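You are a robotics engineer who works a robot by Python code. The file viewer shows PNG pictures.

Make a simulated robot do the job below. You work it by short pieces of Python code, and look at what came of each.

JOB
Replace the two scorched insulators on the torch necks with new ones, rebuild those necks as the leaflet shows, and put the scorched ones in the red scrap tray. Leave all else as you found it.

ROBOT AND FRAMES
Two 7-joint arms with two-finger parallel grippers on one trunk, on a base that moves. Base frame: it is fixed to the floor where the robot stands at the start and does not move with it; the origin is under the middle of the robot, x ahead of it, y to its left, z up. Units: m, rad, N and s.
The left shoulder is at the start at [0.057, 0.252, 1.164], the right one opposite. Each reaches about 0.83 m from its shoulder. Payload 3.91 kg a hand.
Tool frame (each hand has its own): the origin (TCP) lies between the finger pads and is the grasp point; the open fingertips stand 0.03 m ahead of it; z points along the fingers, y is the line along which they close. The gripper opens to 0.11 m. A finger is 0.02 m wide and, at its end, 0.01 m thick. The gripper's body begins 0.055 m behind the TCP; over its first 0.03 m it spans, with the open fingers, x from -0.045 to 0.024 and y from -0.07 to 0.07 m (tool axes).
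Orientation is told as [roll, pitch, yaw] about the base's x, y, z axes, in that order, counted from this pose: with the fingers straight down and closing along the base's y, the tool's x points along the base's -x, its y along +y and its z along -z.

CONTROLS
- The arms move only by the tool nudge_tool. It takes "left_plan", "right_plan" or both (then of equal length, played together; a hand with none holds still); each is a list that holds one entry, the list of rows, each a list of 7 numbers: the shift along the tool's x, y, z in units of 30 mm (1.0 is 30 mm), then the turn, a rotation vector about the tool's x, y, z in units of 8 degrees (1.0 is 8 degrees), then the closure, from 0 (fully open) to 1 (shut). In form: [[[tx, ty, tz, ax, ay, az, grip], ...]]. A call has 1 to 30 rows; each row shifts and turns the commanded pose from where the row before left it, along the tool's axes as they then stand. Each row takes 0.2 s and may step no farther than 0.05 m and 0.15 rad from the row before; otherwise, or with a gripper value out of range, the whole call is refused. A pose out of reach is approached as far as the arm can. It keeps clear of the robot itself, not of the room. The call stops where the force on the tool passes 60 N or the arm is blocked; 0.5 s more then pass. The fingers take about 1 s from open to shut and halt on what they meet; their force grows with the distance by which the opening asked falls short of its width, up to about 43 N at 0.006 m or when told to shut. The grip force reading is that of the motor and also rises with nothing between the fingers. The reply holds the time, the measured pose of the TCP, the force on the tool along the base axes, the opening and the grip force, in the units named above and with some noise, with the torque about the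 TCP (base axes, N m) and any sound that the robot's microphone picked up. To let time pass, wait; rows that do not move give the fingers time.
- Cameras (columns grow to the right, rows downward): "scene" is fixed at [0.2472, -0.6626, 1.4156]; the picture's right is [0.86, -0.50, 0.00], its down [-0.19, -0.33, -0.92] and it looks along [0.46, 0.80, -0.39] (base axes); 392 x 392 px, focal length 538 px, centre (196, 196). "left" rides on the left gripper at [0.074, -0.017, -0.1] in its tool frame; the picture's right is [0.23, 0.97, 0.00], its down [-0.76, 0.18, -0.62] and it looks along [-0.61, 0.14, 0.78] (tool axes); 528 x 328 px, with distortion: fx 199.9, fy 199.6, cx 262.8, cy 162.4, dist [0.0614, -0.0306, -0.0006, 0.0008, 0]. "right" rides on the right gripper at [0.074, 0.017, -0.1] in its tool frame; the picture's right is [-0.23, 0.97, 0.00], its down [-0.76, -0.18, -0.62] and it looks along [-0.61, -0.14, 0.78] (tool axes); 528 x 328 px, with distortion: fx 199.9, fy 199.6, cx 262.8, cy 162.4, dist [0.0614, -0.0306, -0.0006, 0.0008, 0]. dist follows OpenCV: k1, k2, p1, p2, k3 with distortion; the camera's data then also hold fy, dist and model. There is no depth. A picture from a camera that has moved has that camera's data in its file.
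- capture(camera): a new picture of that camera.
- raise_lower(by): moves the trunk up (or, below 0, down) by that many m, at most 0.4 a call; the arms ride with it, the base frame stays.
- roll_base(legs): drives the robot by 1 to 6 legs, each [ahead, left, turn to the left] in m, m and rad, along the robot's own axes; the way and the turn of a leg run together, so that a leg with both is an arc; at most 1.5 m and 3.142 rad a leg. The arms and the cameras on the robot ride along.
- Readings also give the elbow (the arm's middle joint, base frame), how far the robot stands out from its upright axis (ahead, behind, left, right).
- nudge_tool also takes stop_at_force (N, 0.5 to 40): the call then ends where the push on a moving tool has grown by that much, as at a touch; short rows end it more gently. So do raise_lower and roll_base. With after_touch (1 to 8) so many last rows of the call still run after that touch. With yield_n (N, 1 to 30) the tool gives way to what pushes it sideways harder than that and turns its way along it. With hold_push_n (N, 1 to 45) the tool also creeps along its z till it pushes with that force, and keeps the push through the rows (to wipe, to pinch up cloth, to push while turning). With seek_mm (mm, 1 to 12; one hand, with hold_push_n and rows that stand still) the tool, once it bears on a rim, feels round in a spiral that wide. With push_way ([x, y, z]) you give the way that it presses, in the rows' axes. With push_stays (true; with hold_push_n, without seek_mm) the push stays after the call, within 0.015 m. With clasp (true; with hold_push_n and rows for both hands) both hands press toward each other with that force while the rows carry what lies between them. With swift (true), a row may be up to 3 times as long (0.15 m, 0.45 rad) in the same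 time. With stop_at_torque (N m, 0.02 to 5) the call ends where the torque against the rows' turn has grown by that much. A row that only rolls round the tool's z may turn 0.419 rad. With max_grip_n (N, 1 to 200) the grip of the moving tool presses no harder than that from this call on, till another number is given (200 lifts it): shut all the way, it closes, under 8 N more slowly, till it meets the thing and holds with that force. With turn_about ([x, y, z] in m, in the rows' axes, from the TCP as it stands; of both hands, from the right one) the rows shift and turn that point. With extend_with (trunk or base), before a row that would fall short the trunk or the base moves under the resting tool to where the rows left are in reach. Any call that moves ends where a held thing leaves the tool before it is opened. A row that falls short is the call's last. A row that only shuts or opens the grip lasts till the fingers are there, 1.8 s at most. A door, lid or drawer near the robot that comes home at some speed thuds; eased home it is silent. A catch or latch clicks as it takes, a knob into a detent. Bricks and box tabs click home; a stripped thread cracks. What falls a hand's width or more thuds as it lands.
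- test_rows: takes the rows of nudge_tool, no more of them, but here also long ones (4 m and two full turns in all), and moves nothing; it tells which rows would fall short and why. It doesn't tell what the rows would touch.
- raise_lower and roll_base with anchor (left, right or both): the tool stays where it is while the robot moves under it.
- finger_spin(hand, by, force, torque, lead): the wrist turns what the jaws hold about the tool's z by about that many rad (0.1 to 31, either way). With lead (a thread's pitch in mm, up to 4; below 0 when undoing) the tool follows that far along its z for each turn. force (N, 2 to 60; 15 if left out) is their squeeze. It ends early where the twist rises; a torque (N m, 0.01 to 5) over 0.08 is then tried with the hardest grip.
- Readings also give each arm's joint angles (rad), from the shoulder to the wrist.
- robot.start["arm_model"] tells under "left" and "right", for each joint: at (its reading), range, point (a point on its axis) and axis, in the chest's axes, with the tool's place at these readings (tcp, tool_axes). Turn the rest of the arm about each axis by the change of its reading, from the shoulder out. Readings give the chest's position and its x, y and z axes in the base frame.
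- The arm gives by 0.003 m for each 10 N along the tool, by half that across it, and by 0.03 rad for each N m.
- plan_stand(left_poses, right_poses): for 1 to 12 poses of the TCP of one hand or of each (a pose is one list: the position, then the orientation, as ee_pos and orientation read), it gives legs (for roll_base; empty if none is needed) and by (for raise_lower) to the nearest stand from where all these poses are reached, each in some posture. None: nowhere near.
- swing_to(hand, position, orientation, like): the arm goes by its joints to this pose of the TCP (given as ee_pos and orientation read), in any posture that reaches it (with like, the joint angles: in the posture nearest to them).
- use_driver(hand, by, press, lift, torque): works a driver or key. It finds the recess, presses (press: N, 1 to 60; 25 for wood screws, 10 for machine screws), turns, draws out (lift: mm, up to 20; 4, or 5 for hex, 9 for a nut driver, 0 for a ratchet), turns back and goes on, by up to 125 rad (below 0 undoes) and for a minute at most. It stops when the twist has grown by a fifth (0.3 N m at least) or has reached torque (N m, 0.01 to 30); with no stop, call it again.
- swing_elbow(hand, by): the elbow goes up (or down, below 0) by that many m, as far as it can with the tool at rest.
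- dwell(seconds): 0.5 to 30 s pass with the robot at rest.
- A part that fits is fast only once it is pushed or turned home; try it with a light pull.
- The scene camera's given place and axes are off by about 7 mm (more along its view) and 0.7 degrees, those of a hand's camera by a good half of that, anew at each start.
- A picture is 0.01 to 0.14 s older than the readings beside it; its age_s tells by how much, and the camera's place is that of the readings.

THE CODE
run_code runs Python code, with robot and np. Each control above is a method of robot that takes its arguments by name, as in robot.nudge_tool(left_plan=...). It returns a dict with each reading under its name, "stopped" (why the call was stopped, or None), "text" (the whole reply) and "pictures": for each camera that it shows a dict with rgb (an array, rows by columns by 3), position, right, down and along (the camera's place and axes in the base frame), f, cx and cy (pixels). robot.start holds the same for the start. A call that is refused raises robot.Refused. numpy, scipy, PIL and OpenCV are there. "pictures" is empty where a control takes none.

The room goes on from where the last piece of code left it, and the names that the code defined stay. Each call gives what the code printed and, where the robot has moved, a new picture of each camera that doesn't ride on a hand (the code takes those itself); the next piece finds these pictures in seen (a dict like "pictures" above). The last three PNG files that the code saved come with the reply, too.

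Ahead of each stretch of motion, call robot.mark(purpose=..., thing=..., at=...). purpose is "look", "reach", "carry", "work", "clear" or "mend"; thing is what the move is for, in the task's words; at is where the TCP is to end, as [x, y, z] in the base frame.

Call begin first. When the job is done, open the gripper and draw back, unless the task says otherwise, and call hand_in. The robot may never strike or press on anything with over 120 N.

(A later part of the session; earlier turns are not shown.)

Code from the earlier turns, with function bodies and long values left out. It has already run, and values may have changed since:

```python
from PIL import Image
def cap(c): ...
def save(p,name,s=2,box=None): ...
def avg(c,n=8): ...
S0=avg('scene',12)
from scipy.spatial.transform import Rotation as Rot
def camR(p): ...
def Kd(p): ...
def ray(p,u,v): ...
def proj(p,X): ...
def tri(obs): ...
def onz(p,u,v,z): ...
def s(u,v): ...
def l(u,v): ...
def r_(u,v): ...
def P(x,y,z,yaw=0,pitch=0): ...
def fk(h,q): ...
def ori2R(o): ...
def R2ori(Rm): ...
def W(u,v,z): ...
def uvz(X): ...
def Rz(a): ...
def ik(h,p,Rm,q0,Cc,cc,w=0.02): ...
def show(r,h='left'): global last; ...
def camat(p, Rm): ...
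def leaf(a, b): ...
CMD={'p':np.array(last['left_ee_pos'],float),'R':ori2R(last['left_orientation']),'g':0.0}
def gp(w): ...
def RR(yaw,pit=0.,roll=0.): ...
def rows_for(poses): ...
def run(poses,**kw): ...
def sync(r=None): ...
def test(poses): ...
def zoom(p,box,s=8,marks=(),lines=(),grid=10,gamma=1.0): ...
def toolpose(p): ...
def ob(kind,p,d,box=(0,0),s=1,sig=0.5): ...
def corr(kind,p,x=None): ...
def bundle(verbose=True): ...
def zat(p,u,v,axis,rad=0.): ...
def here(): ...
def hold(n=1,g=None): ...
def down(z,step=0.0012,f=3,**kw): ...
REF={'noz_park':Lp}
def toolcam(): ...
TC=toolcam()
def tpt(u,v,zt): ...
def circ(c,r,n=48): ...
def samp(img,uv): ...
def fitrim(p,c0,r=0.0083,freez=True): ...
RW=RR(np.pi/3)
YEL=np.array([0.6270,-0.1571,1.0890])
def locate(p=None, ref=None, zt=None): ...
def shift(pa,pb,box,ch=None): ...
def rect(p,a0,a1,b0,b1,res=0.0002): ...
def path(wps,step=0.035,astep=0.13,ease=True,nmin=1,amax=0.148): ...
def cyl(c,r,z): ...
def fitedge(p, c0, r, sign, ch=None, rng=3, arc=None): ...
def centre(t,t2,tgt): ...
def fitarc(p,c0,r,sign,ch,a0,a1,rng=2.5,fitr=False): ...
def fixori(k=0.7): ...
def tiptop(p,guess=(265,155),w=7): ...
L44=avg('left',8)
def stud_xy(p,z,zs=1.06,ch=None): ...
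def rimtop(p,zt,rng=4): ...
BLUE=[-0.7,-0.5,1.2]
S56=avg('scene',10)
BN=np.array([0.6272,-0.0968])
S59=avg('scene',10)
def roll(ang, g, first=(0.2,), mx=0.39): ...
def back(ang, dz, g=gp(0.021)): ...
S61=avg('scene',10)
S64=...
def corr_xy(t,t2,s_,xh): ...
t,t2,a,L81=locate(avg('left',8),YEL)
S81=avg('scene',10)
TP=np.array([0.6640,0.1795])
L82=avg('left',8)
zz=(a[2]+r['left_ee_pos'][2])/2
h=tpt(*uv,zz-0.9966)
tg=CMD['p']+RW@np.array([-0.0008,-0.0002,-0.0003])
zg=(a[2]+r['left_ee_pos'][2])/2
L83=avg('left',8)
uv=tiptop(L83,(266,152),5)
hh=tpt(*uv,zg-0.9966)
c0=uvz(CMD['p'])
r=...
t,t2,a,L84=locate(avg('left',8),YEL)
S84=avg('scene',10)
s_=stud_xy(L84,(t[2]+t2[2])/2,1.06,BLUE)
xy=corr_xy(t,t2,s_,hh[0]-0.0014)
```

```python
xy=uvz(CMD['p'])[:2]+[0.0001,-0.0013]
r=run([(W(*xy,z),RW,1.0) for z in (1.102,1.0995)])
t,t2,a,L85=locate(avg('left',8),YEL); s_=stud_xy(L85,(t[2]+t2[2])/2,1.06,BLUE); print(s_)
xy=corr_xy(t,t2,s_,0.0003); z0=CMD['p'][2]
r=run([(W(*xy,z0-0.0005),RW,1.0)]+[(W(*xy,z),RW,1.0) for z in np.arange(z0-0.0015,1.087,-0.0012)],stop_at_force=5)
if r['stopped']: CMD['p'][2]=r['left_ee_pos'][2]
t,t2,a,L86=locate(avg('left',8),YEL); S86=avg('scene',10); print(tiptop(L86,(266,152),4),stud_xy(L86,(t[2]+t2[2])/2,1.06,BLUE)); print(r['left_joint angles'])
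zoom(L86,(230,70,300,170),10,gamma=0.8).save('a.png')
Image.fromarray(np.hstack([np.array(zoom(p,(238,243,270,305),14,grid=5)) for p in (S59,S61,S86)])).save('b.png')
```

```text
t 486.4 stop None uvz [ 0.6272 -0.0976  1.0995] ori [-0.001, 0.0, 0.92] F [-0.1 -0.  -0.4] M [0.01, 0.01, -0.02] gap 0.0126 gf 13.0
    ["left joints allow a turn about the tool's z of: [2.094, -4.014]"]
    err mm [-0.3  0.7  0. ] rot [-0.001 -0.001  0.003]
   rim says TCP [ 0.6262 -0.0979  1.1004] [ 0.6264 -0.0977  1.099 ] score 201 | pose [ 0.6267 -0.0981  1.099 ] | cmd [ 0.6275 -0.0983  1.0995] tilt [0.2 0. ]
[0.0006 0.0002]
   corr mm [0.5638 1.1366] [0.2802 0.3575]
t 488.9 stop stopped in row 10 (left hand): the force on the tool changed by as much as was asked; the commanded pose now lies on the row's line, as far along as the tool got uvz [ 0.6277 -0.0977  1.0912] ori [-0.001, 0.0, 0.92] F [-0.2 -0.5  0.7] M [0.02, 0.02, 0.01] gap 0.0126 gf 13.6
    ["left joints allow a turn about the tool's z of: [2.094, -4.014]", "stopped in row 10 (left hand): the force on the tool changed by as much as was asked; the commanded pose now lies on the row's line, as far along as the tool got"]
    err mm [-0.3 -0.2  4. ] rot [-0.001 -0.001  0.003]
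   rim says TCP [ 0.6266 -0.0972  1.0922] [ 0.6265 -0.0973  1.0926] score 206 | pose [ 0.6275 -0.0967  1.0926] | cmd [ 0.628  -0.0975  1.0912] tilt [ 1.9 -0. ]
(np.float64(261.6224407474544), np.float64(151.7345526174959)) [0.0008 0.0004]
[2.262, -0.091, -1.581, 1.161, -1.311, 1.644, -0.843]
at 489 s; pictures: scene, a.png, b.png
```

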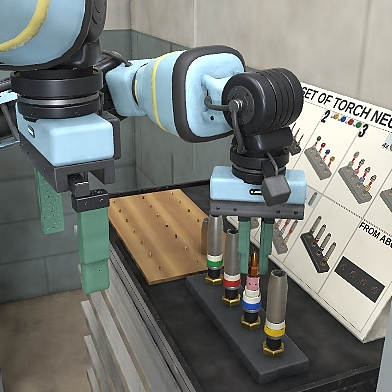

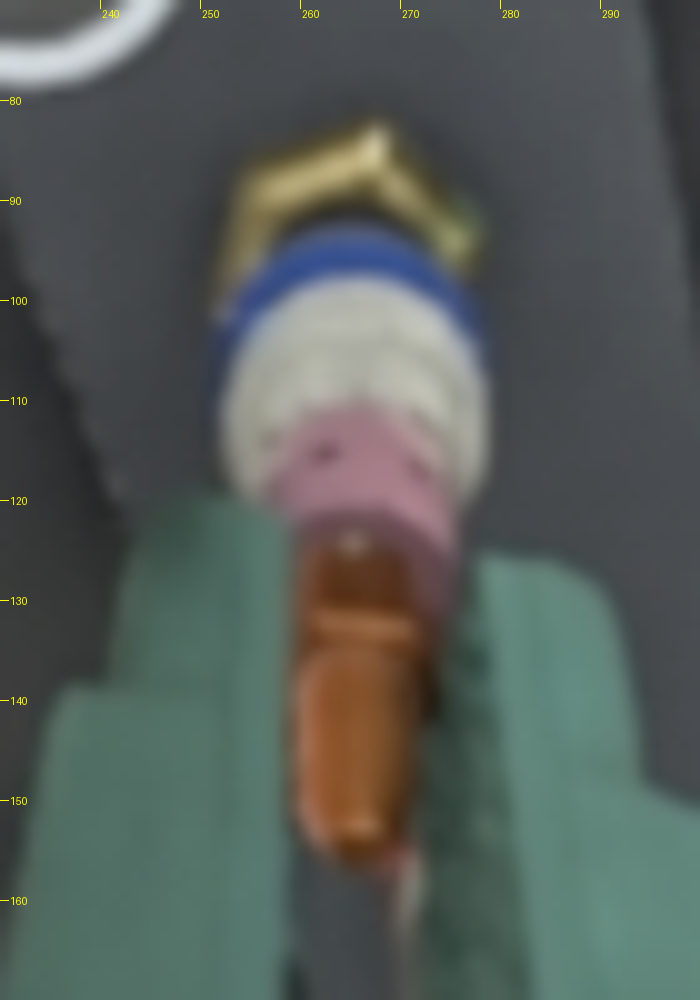

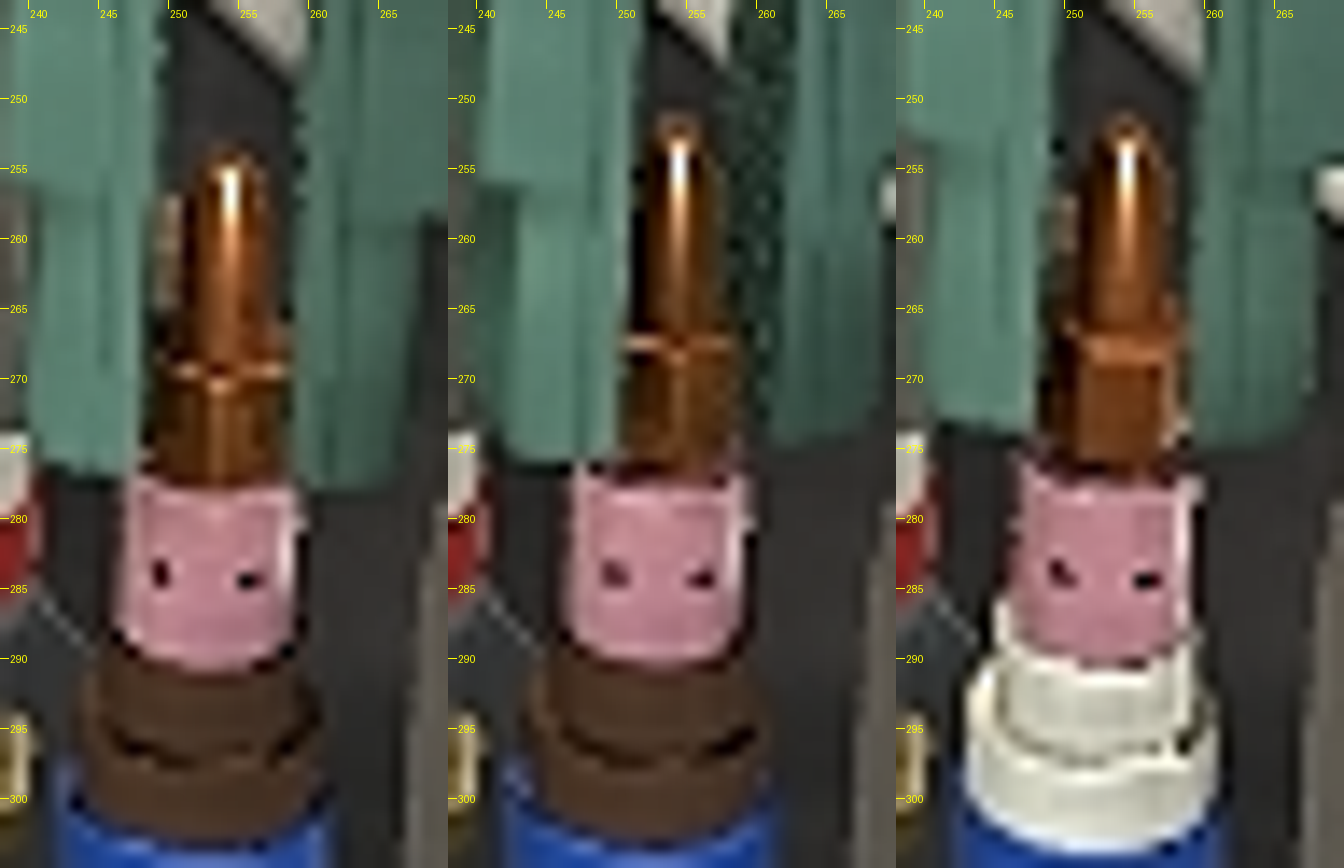

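```python
robot.mark(purpose='work',thing='contact tip of the blue neck',at=list(CMD['p']-[0,0,0.004]))
p1=CMD['p']-[0,0,0.0005]; Rst=CMD['R'].copy()
ps=[(p1,Rst@Rz(0.12),1.0)]+[(p1,Rst@Rz(x),1.0) for x in (0.4,0.78,1.16,1.54,1.75)]
r=run(ps,stop_at_torque=0.12,max_grip_n=20); tot=1.75
if not r['stopped']:
    for k in range(4):
        r=run(back(-5.2,-0.0004 if k==0 else -0.00083))
        if r['stopped']: break
        r=run(hold(2,1.0)+roll(5.2,1.0),stop_at_torque=0.12); print('   j',r['left_joint angles'])
        if r['stopped'] or np.linalg.norm(r['left_wrist_force'])>14: break
        tot+=5.2
print(tot)
L87=avg('left',6); S87=avg('scene',10)
zoom(L87,(240,95,295,165),10,gamma=0.7).save('a.png')
Image.fromarray(np.hstack([np.array(zoom(p,(238,243,270,305),14,grid=5)) for p in (S59,S86,S87)])).save('b.png')
```

```text
t 490.5 stop None uvz [ 0.6276 -0.0981  1.091 ] ori [0.0, -0.004, -0.835] F [ 2.4 -1.9  0.7] M [-0.12, 0.02, 0.03] gap 0.0125 gf 21.0
    ["left joints allow a turn about the tool's z of: [0.349, -5.76]"]
    err mm [-0.3 -0.6  0.3] rot [-0.003 -0.003 -0.002]
t 494.3 stop None uvz [ 0.6273 -0.0983  1.0891] ori [0.001, 0.001, -1.912] F [ 0.3 -0.1  0.9] M [0.0, -0.01, -0.01] gap 0.0211 gf 0.0
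    ["left joints allow a turn about the tool's z of: [5.585, -0.524]"]
    err mm [-0.6 -0.8 -1.2] rot [ 0.001 -0.001  0.004]
t 498.5 stop None uvz [ 0.6275 -0.0982  1.0894] ori [-0.002, -0.003, -0.833] F [0.9 0.2 0.7] M [0.01, -0.04, 0.0] gap 0.0124 gf 16.6
    ["left joints allow a turn about the tool's z of: [0.349, -5.76]"]
    err mm [-0.4 -0.7 -0.9] rot [-0.004 -0.001 -0.   ]
   j [2.192, -0.094, -1.489, 1.159, -1.407, 1.705, -2.587]
t 502.3 stop None uvz [ 0.6261 -0.0979  1.0898] ori [0.002, 0.002, -1.913] F [ 0.2 -0.7  0.1] M [-0.02, -0.01, -0.03] gap 0.0214 gf 0.1
    ["left joints allow a turn about the tool's z of: [5.585, -0.524]"]
    err mm [-1.9 -0.4  0.3] rot [ 0.001 -0.003  0.003]
t 506.8 stop None uvz [ 0.6259 -0.098   1.0894] ori [0.0, -0.002, -0.839] F [-2.4  0.9  0.3] M [0.05, 0.06, 0.05] gap 0.0133 gf 18.6
    ["left joints allow a turn about the tool's z of: [0.349, -5.76]"]
    err mm [-2.1 -0.5 -0.1] rot [-0.001 -0.001 -0.006]
   j [2.18, -0.094, -1.473, 1.162, -1.426, 1.717, -2.585]
t 510.9 stop None uvz [ 0.6264 -0.0977  1.0893] ori [0.002, 0.0, -1.909] F [-0.2 -0.2  0. ] M [0.01, 0.0, -0.02] gap 0.0209 gf 0.0
    ["left joints allow a turn about the tool's z of: [5.585, -0.524]"]
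    err mm [-1.6 -0.3  0.7] rot [-0.001 -0.002  0.007]
t 515.2 stop None uvz [ 0.6281 -0.0982  1.0892] ori [-0.002, -0.001, -0.838] F [-0.3  0.3  0.5] M [-0.02, 0.03, -0.01] gap 0.0125 gf 19.7
    ["left joints allow a turn about the tool's z of: [0.349, -5.76]"]
    err mm [ 0.2 -0.7  0.6] rot [-0.002  0.001 -0.005]
   j [2.168, -0.094, -1.466, 1.162, -1.435, 1.721, -2.585]
t 519.1 stop None uvz [ 0.6264 -0.0982  1.0877] ori [0.003, 0.004, -1.912] F [-0.7 -1.2 -0.1] M [-0.01, 0.0, 0.0] gap 0.0213 gf 0.1
    ["left joints allow a turn about the tool's z of: [5.585, -0.524]"]
    err mm [-1.5 -0.7 -0.1] rot [ 0.003 -0.004  0.004]
t 523.9 stop None uvz [ 0.6269 -0.0982  1.0873] ori [0.001, 0.001, -0.836] F [-1.  -0.3 -3.6] M [0.01, 0.03, 0.0] gap 0.0131 gf 18.9
    ["left joints allow a turn about the tool's z of: [0.349, -5.76]"]
    err mm [-1.  -0.7 -0.5] rot [ 0.001 -0.    -0.003]
   j [2.182, -0.094, -1.478, 1.164, -1.424, 1.714, -2.581]
22.55
at 524 s; pictures: scene, a.png, b.png
```

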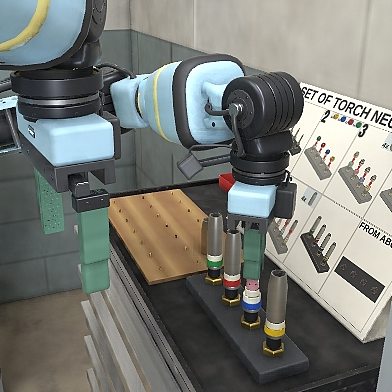

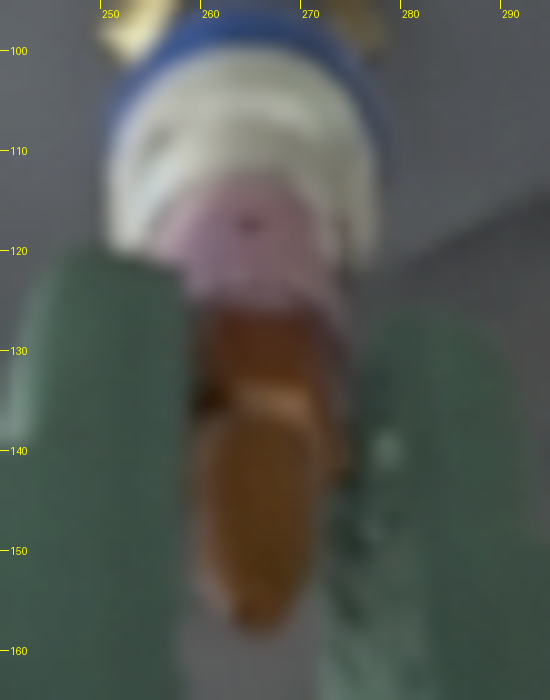

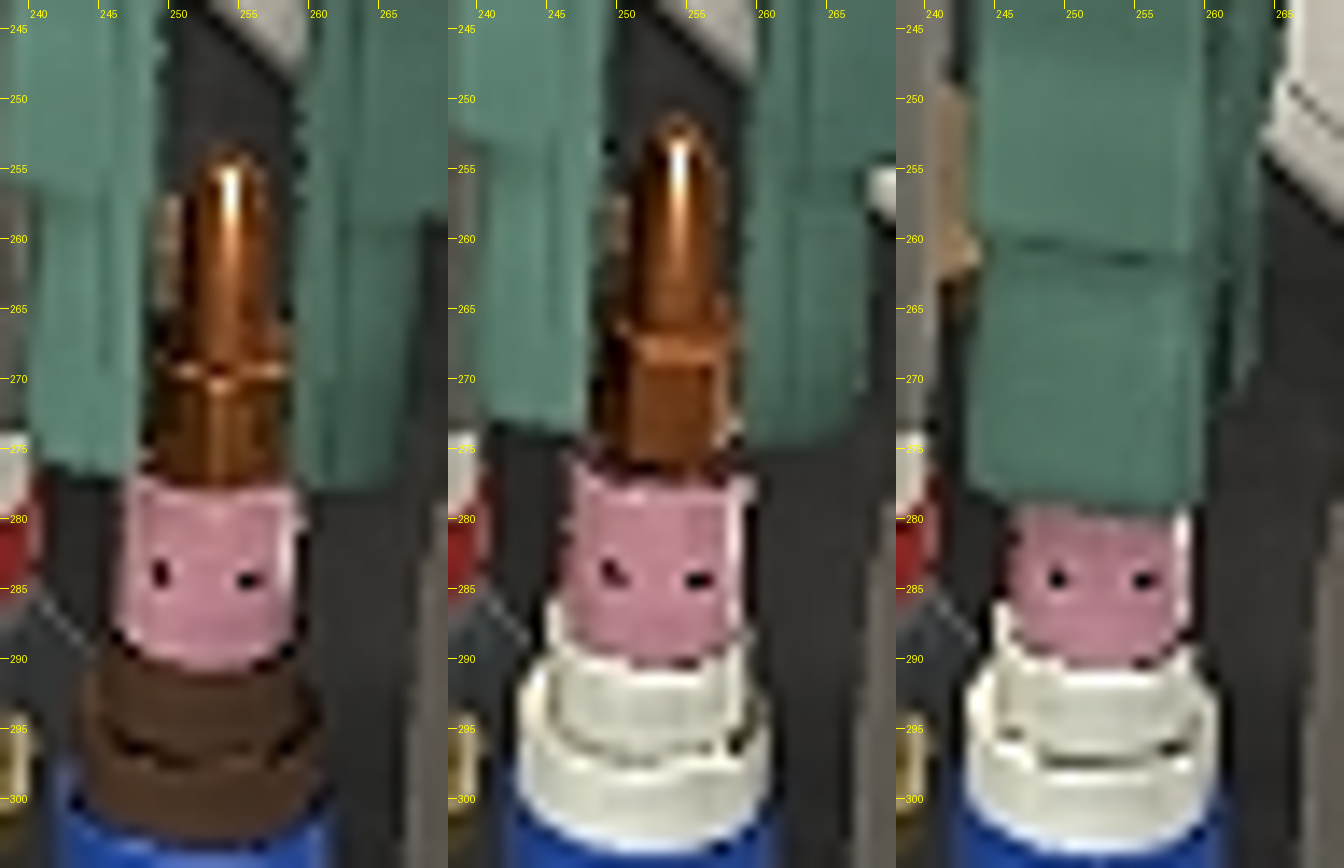

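```python
r=run(back(-3.6,-0.0004))
Rst=CMD['R'].copy()
r=run(hold(3,1.0)+[(CMD['p'].copy(),Rst@Rz(x),1.0) for x in np.arange(0.15,3.61,0.15)],stop_at_torque=0.14,max_grip_n=30)
print(r['left_joint angles'])
L88=avg('left',6); S88=avg('scene',10)
zoom(L88,(240,95,295,165),10,gamma=0.7).save('a.png')
Image.fromarray(np.hstack([np.array(zoom(p,(238,243,270,305),14,grid=5)) for p in (S59,S87,S88)])).save('b.png')
```

```text
t 527.7 stop None uvz [ 0.6269 -0.0957  1.0877] ori [0.002, -0.001, 2.764] F [-0.1 -0.3  0.6] M [0.03, 0.01, -0.02] gap 0.0208 gf 0.2
    ["left joints allow a turn about the tool's z of: [4.014, -2.094]"]
    err mm [-1.   1.7  0.3] rot [-0.001  0.002 -0.003]
t 536.1 stop stopped in row 21 (left hand): the torque grew by the amount asked; the commanded pose is now the measured one uvz [ 0.6271 -0.0962  1.0875] ori [-0.003, -0.002, 0.207] F [-0.   1.   0.4] M [0.02, -0.02, -0.07] gap 0.012 gf 26.1
    ["left joints allow a turn about the tool's z of: [1.396, -4.712]", 'stopped in row 21 (left hand): the torque grew by the amount asked; the commanded pose is now the measured one']
    err mm [-0.9  1.3  0.1] rot [-0.004 -0.001  1.04 ]
[2.201, -0.091, -1.508, 1.168, -1.396, 1.689, -1.543]
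at 536 s; pictures: scene, a.png, b.png
```

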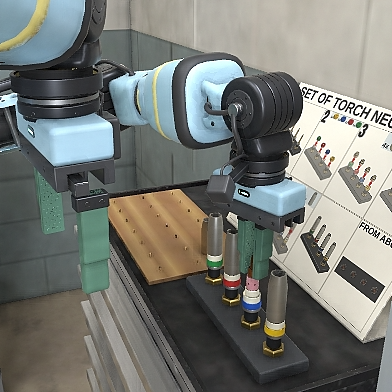

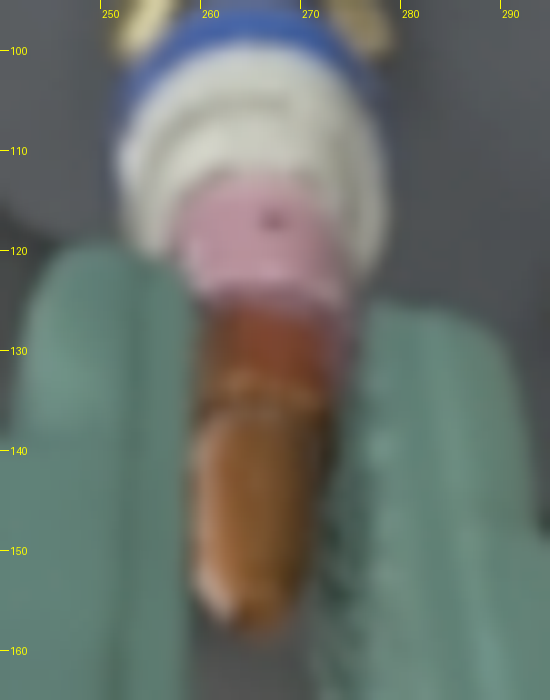

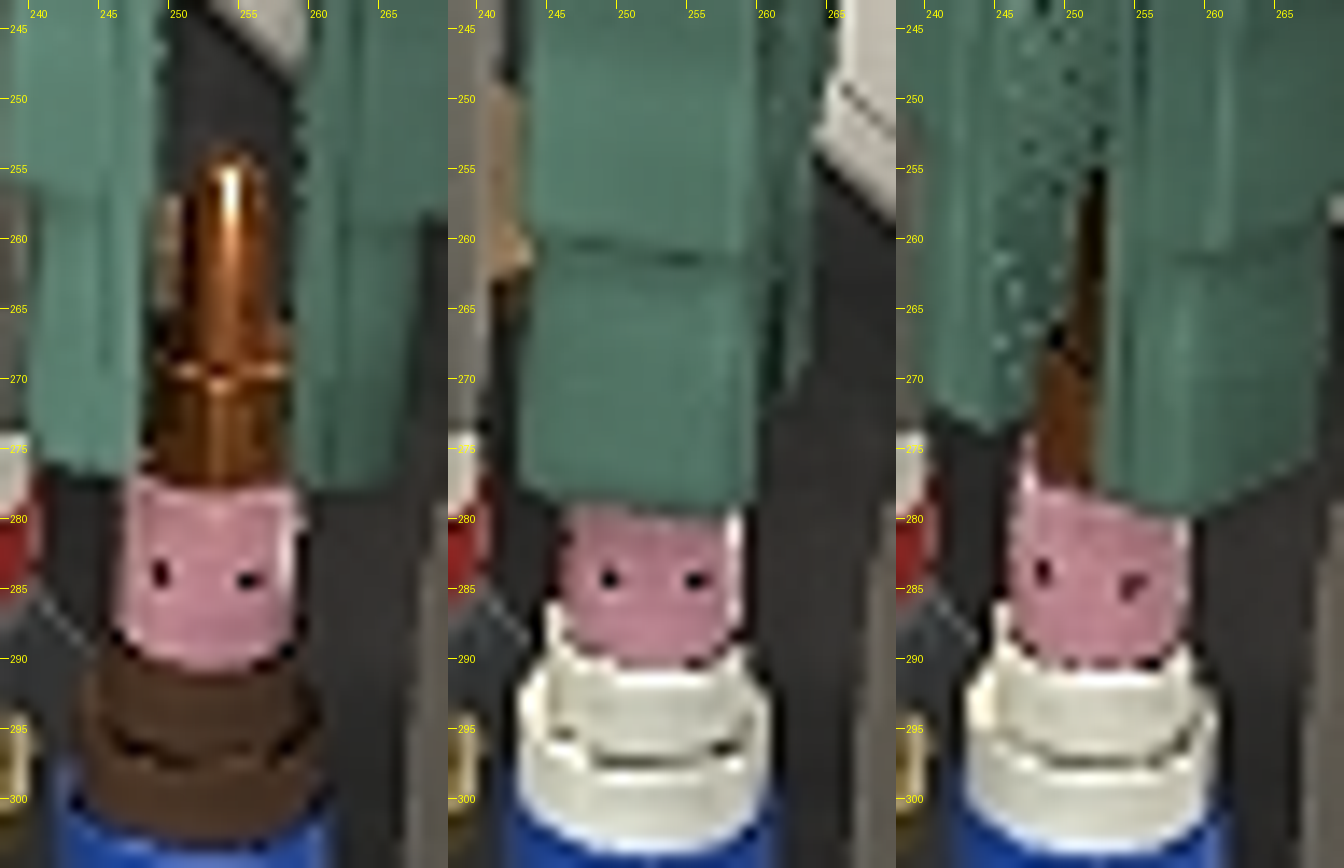

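```python
a,b=toolpose(L88); sync(); CMD['p']=(a+CMD['p'])/2; CMD['R']=Rot.from_matrix([CMD['R'],b]).mean().as_matrix()
robot.mark(purpose='clear',thing='contact tip of the blue neck',at=list(W(*BN,1.135)))
r=run(hold(1,gp(0.024)),max_grip_n=25)
c0=uvz(CMD['p']); NP=np.array([0.6642,0.130])
robot.mark(purpose='reach',thing='nozzle of the blue neck',at=list(W(*NP,1.012)))
r=run(path([(W(c0[0],c0[1],1.118),RR(0.42)),(W(0.631,-0.082,1.138),RR(0.58)),(W(0.648,0.0,1.143),RR(0.85),gp(0.034)),(W(0.662,0.112,1.11),RW,gp(0.036)),(W(*NP,1.066),),(W(*NP,1.0125),)],step=0.033)); a,b=here()
L89=avg('left',8); S89=avg('scene',10); zz=(a[2]+r['left_ee_pos'][2])/2
c,sc=rimtop(L89,zz-1.0283,5); print(c,sc,rimtop(REF['noz_park2'],1.0107-1.0283))
zoom(L89,(225,100,305,200),9,gamma=0.8,lines=[proj(TC,[[0,0,-0.02],[0,0,0.08]]),proj(TC,circ(c,0.0093))]).save('a.png')
Image.fromarray(np.hstack([np.array(zoom(p,(238,243,270,315),13,grid=5)) for p in (S56,S89)])).save('b.png')
```

```text
t 536.7 stop None uvz [ 0.6271 -0.0972  1.0883] ori [-0.003, -0.002, 0.207] F [ 0.8 -0.1  0.8] M [-0.01, 0.0, 0.0] gap 0.0242 gf 0.0
    ['left_mean force: [0.06, -0.01, 0.17]', "left joints allow a turn about the tool's z of: [1.396, -4.712]"]
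    err mm [ 0.3 -0.3  1.3] rot [-0.001  0.001  0.   ]
t 539.7 stop None uvz [0.6621 0.1304 1.0131] ori [-0.001, 0.003, 0.918] F [-0.3 -1.1  0.6] M [-0.02, 0.02, 0.02] gap 0.0349 gf 0.0
    ["left joints allow a turn about the tool's z of: [1.92, -4.014]"]
    err mm [-2.1  0.4  0.6] rot [-0.003  0.001  0.001]
   here [0.6624 0.1308 1.0125] ori [-0.0002  0.0034 -0.5216] tip [0.6623 0.1307 0.9825]
[-0.0007 -0.0012 -0.0155] 4.302150972372817 (array([ 0.0006, -0.0002, -0.0176]), np.float64(4.480458982289687))
at 540 s; pictures: scene, a.png, b.png
```

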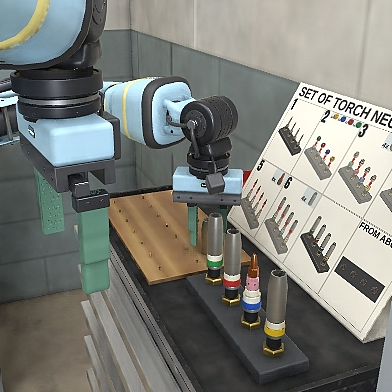

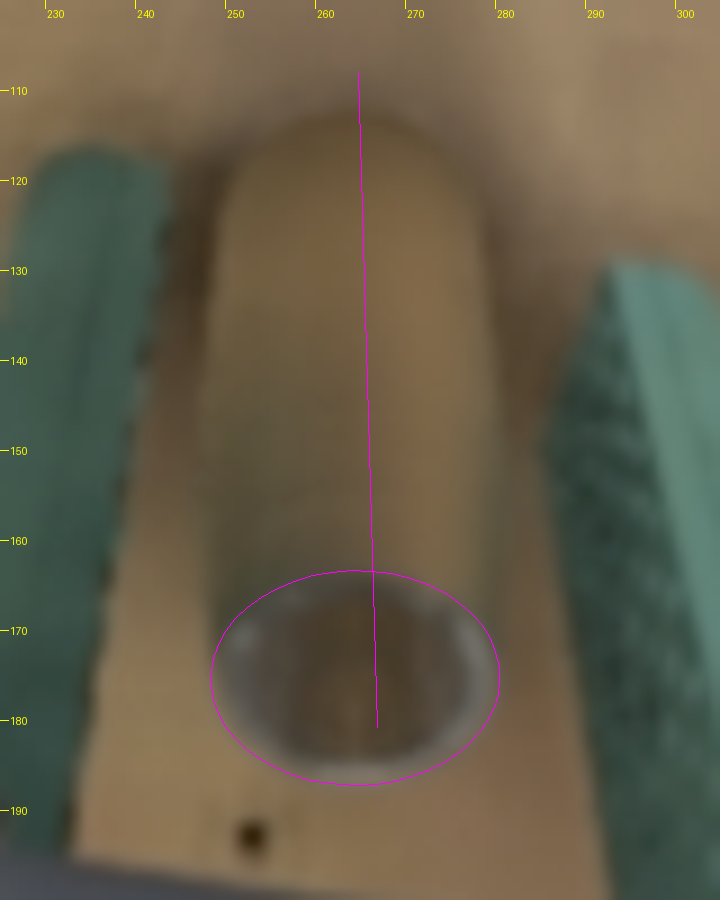

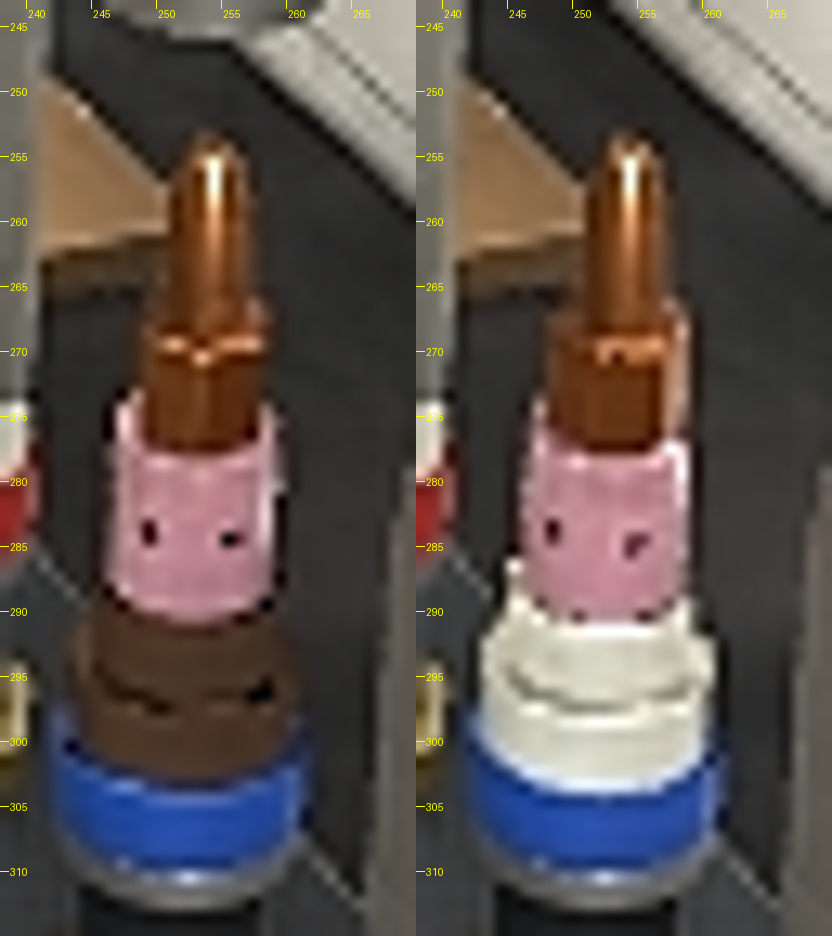

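```python
tg=CMD['p']+RW@np.array([-0.0004,-0.0011,0.0])
r=run([(tg,RW,gp(0.031))]+[(tg,RW,1.0)]*4,max_grip_n=25); a,b=here()
zg=(a[2]+r['left_ee_pos'][2])/2; L90=avg('left',8); cn,_=rimtop(L90,zg-1.0283); print(zg,cn)
robot.mark(purpose='carry',thing='nozzle of the blue neck',at=list(W(*BN,1.073)))
c0=uvz(CMD['p'])
r=run(path([(W(c0[0],c0[1],1.075),),(W(0.662,0.09,1.14),),(W(0.648,0.0,1.156),),(W(0.63,-0.085,1.152),),(W(0.6275,-0.0975,1.139),)],step=0.033))
t,t2,a,L91=locate(avg('left',8),YEL); s_=stud_xy(L91,(t[2]+t2[2])/2,1.04,BLUE); print(s_)
xy=corr_xy(t,t2,s_,cn[0]+0.0002)
if np.linalg.norm(xy-uvz(CMD['p'])[:2])<0.004:
    r=run(path([(W(*xy,1.131),),(W(*xy,1.103),)],step=0.005,ease=False),stop_at_force=5)
    t,t2,a,L92=locate(avg('left',8),YEL); s_=stud_xy(L92,(t[2]+t2[2])/2,1.04,BLUE); print(s_); xy=corr_xy(t,t2,s_,cn[0]+0.0002)
    S92=avg('scene',8)
    zoom(L92,(230,60,300,195),7,gamma=0.8,lines=[proj(TC,[[0,0,-0.02],[0,0,0.12]])]).save('a.png')
    zoom(S92,(228,215,285,318),9,grid=5).save('b.png')
```

```text
t 541.4 stop None uvz [0.6644 0.1298 1.0112] ori [-0.001, 0.003, 0.918] F [-0.8 -0.2 -0.7] M [-0.03, -0.01, -0.01] gap 0.023 gf 24.9
    ['left_mean force: [0.09, 0.13, 0.0]', "left joints allow a turn about the tool's z of: [1.92, -4.014]"]
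    err mm [-1.   0.  -1.3] rot [-0.003  0.001  0.001]
   here [0.6647 0.1298 1.0119] ori [ 0.0002  0.0035 -0.5234] tip [0.6646 0.1297 0.9819]
1.0115743990443575 [ 0.0001 -0.0002 -0.0167]
t 544.2 stop None uvz [ 0.6287 -0.0981  1.1369] ori [0.001, 0.007, 0.919] F [ 0.4  0.3 -0.8] M [0.08, 0.02, 0.01] gap 0.023 gf 25.2
    ["left joints allow a turn about the tool's z of: [2.094, -4.014]"]
    err mm [ 1.2 -0.6 -2.1] rot [-0.005  0.005  0.002]
   rim says TCP [ 0.6282 -0.0979  1.139 ] [ 0.6283 -0.0977  1.1375] score 190 | pose [ 0.6286 -0.0972  1.1375] | cmd [ 0.6275 -0.0975  1.139 ] tilt [-2.4 -1.6]
[0.0014 0.0016]
   corr mm [-1.3859  1.2068] [-1.2665  0.3277]
t 546.2 stop None uvz [ 0.6268 -0.0974  1.1   ] ori [0.001, 0.007, 0.919] F [-1.1 -0.1 -0.1] M [0.01, -0.03, -0.02] gap 0.023 gf 25.1
    ["left joints allow a turn about the tool's z of: [2.094, -4.014]"]
    err mm [ 0.6 -0.7 -3. ] rot [-0.005  0.005  0.002]
   rim says TCP [ 0.6263 -0.0976  1.103 ] [ 0.6264 -0.0975  1.102 ] score 204 | pose [ 0.6268 -0.097   1.102 ] | cmd [ 0.6262 -0.0966  1.103 ] tilt [-0.9 -1.4]
[0.0005 0.0002]
   corr mm [0.5129 0.9802] [0.3853 0.3791]
at 546 s; pictures: scene, a.png, b.png
```

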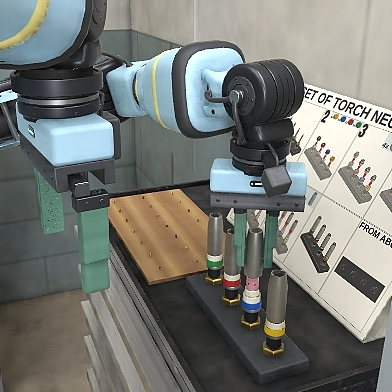

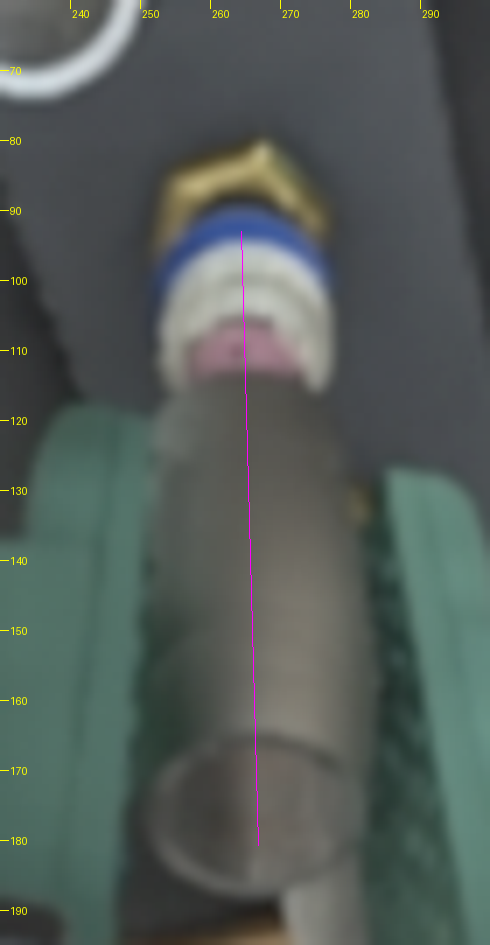

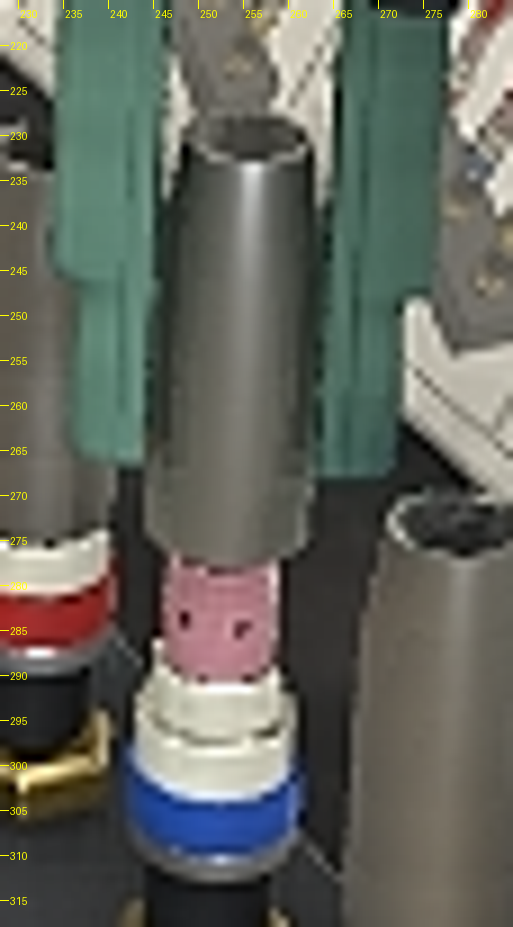

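```python
xy=uvz(CMD['p'])[:2]+[0.0003,0.0004]
robot.mark(purpose='work',thing='nozzle of the blue neck',at=list(W(*xy,1.072)))
zs=list(np.arange(1.101,1.0785,-0.003))+list(np.arange(1.078,1.063,-0.0015))
r=run([(W(*xy,z),RW,1.0) for z in zs],stop_at_force=16)
if r['stopped']: CMD['p'][2]=r['left_ee_pos'][2]
t,t2,a,L93=locate(avg('left',8),YEL); S93=avg('scene',10)
zoom(L93,(230,60,300,195),7,gamma=0.8).save('a.png')
Image.fromarray(np.hstack([np.array(zoom(p,(232,238,292,330),10,grid=5)) for p in (S0,S93)])).save('b.png')
```

```text
t 550.8 stop stopped in row 19 (left hand): the force on the tool changed by as much as was asked; the commanded pose now lies on the row's line, as far along as the tool got uvz [ 0.6272 -0.0966  1.0709] ori [0.001, 0.003, 0.919] F [-3.1  0.5 -0.6] M [0.02, 0.03, -0.04] gap 0.023 gf 24.4
    ["left joints allow a turn about the tool's z of: [2.094, -3.84]", 'heard: snap', "stopped in row 19 (left hand): the force on the tool changed by as much as was asked; the commanded pose now lies on the row's line, as far along as the tool got"]
    err mm [ 0.8 -0.4  7.9] rot [-0.002  0.003  0.002]
   rim says TCP [ 0.6256 -0.0972  1.0724] [ 0.6258 -0.0971  1.0717] score 207 | pose [ 0.6253 -0.0978  1.0717] | cmd [ 0.6265 -0.0962  1.0709] tilt [-3.3  0.7]
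at 551 s; pictures: scene, a.png, b.png
```

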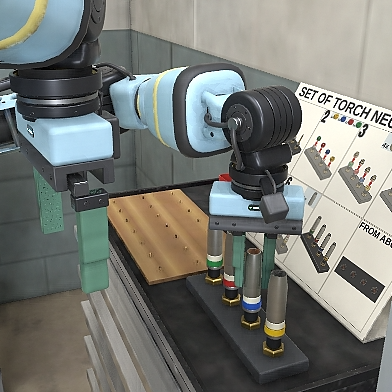

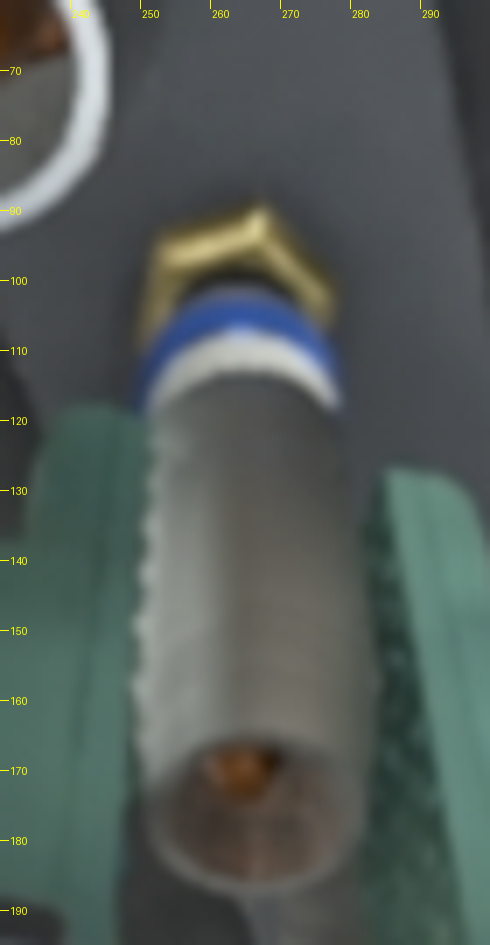

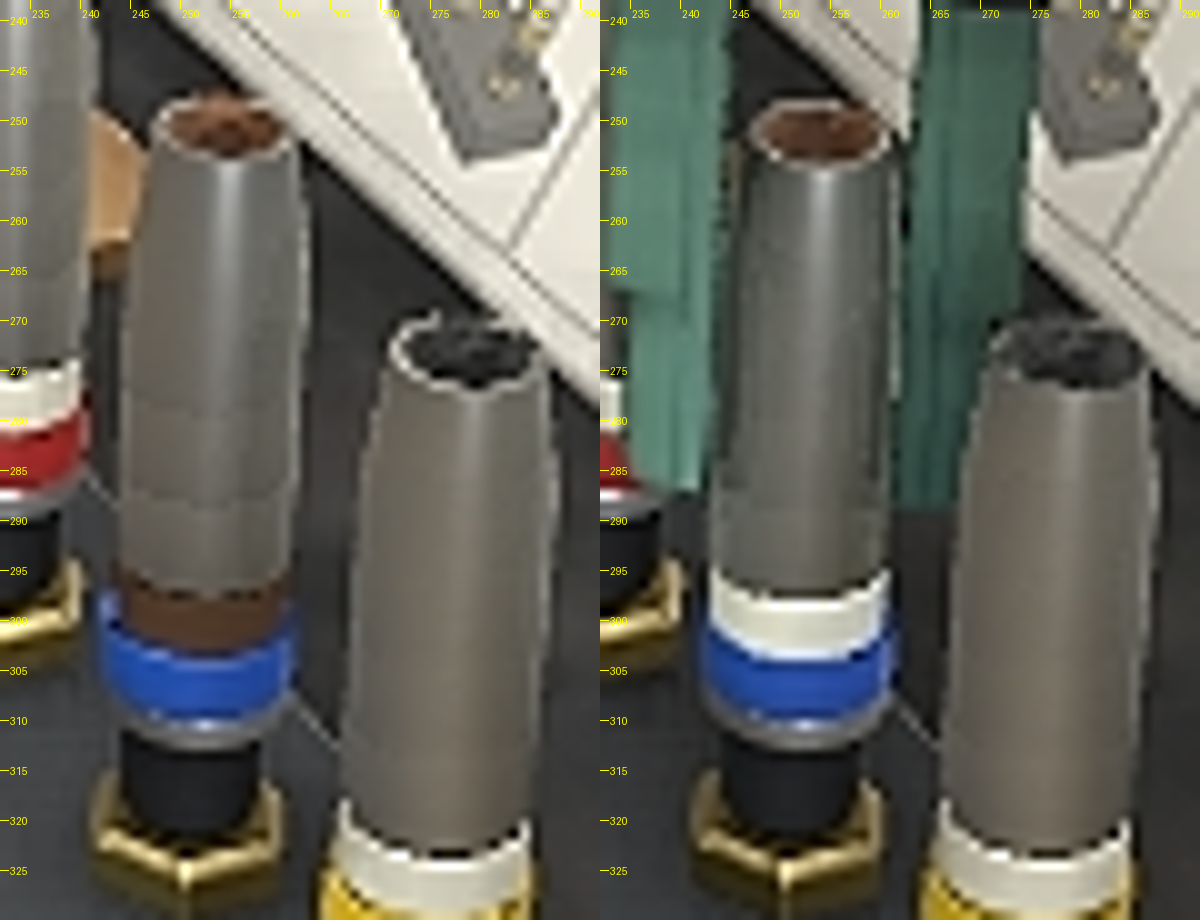

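```python
robot.mark(purpose='clear',thing='nozzle of the blue neck',at=list(W(0.55,0.06,1.22)))
r=run(hold(1,gp(0.036)))
c0=uvz(CMD['p'])
r=run(path([(W(c0[0],c0[1],1.13),),(W(0.605,-0.06,1.185),None,gp(0.07)),(W(0.55,0.06,1.22),None,0.0)],step=0.033))
SF=avg('scene',12); LF=avg('left',6)
for n,b_ in dict(gnut=(204,274,222,286),ynut=(260,338,286,358),plate=(250,365,312,385),leaf=(300,130,380,200),tray=(217,172,230,195),board=(143,275,175,287),gtop=(207,210,224,226),rtop=(225,227,242,240),btop=(245,245,264,260),ytop=(269,267,290,282)).items(): print(n,shift(S0,SF,b_))
Image.fromarray(np.hstack([np.array(zoom(p,(180,170,320,390),5,grid=0)) for p in (S0,SF)])).save('a.png'); save(LF,'b.png',2.5)
```

```text
t 551.4 stop None uvz [ 0.6272 -0.0967  1.0711] ori [0.001, 0.003, 0.919] F [ 1.4  0.3 -1. ] M [0.01, 0.01, -0.02] gap 0.0359 gf 0.0
    ['left_mean force: [-0.87, 0.19, -0.09]', "left joints allow a turn about the tool's z of: [2.094, -3.84]"]
    err mm [ 0.8 -0.5  0.2] rot [-0.002  0.003  0.002]
t 553.8 stop None uvz [0.5494 0.0586 1.2188] ori [0.003, -0.001, 0.919] F [1.1 0.9 0.4] M [-0.03, 0.06, 0.02] gap 0.1098 gf 0.0
    ["left joints allow a turn about the tool's z of: [2.269, -4.014]"]
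    err mm [-0.6 -1.4 -1.2] rot [0.003 0.002 0.002]
gnut [-0.05  0.03]
ynut [ 0.02 -0.  ]
plate [0.18 0.13]
leaf [-0.01  0.01]
tray [-0.02  0.02]
board [0.04 0.16]
gtop [0.29 0.46]
rtop [ 0.03 -0.02]
btop [-0.24 -0.01]
ytop [0.03 0.  ]
at 554 s; pictures: scene, a.png, b.png
```

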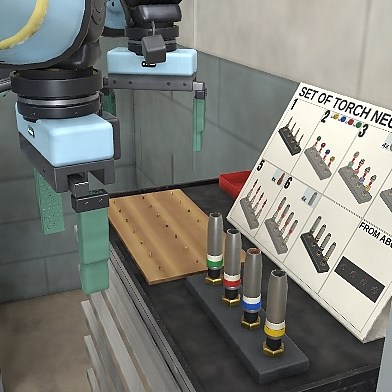

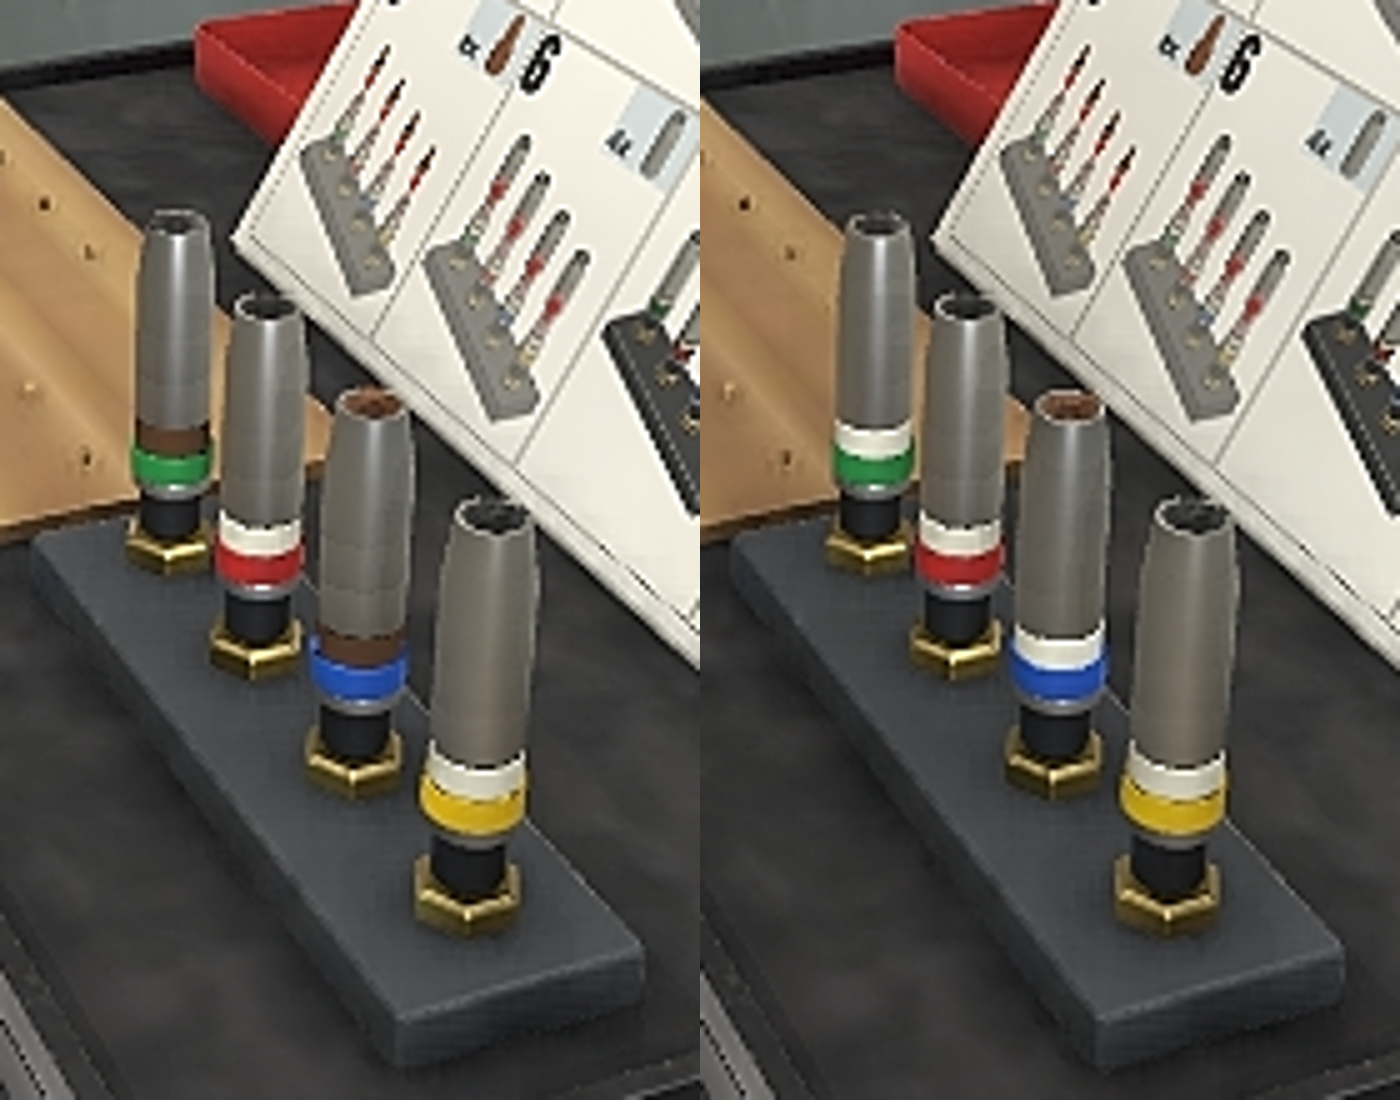

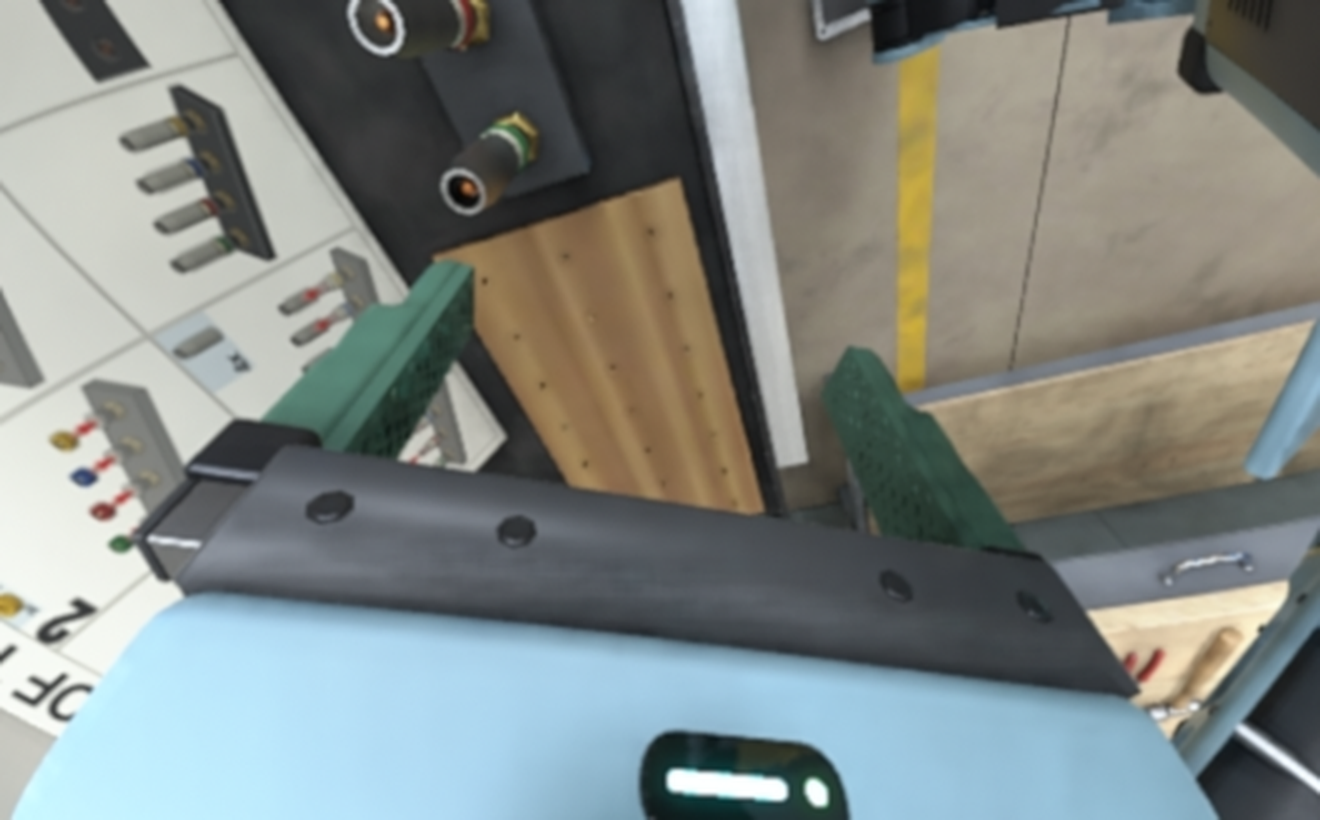

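Request:
hand_in()

```text
Handed in.
```

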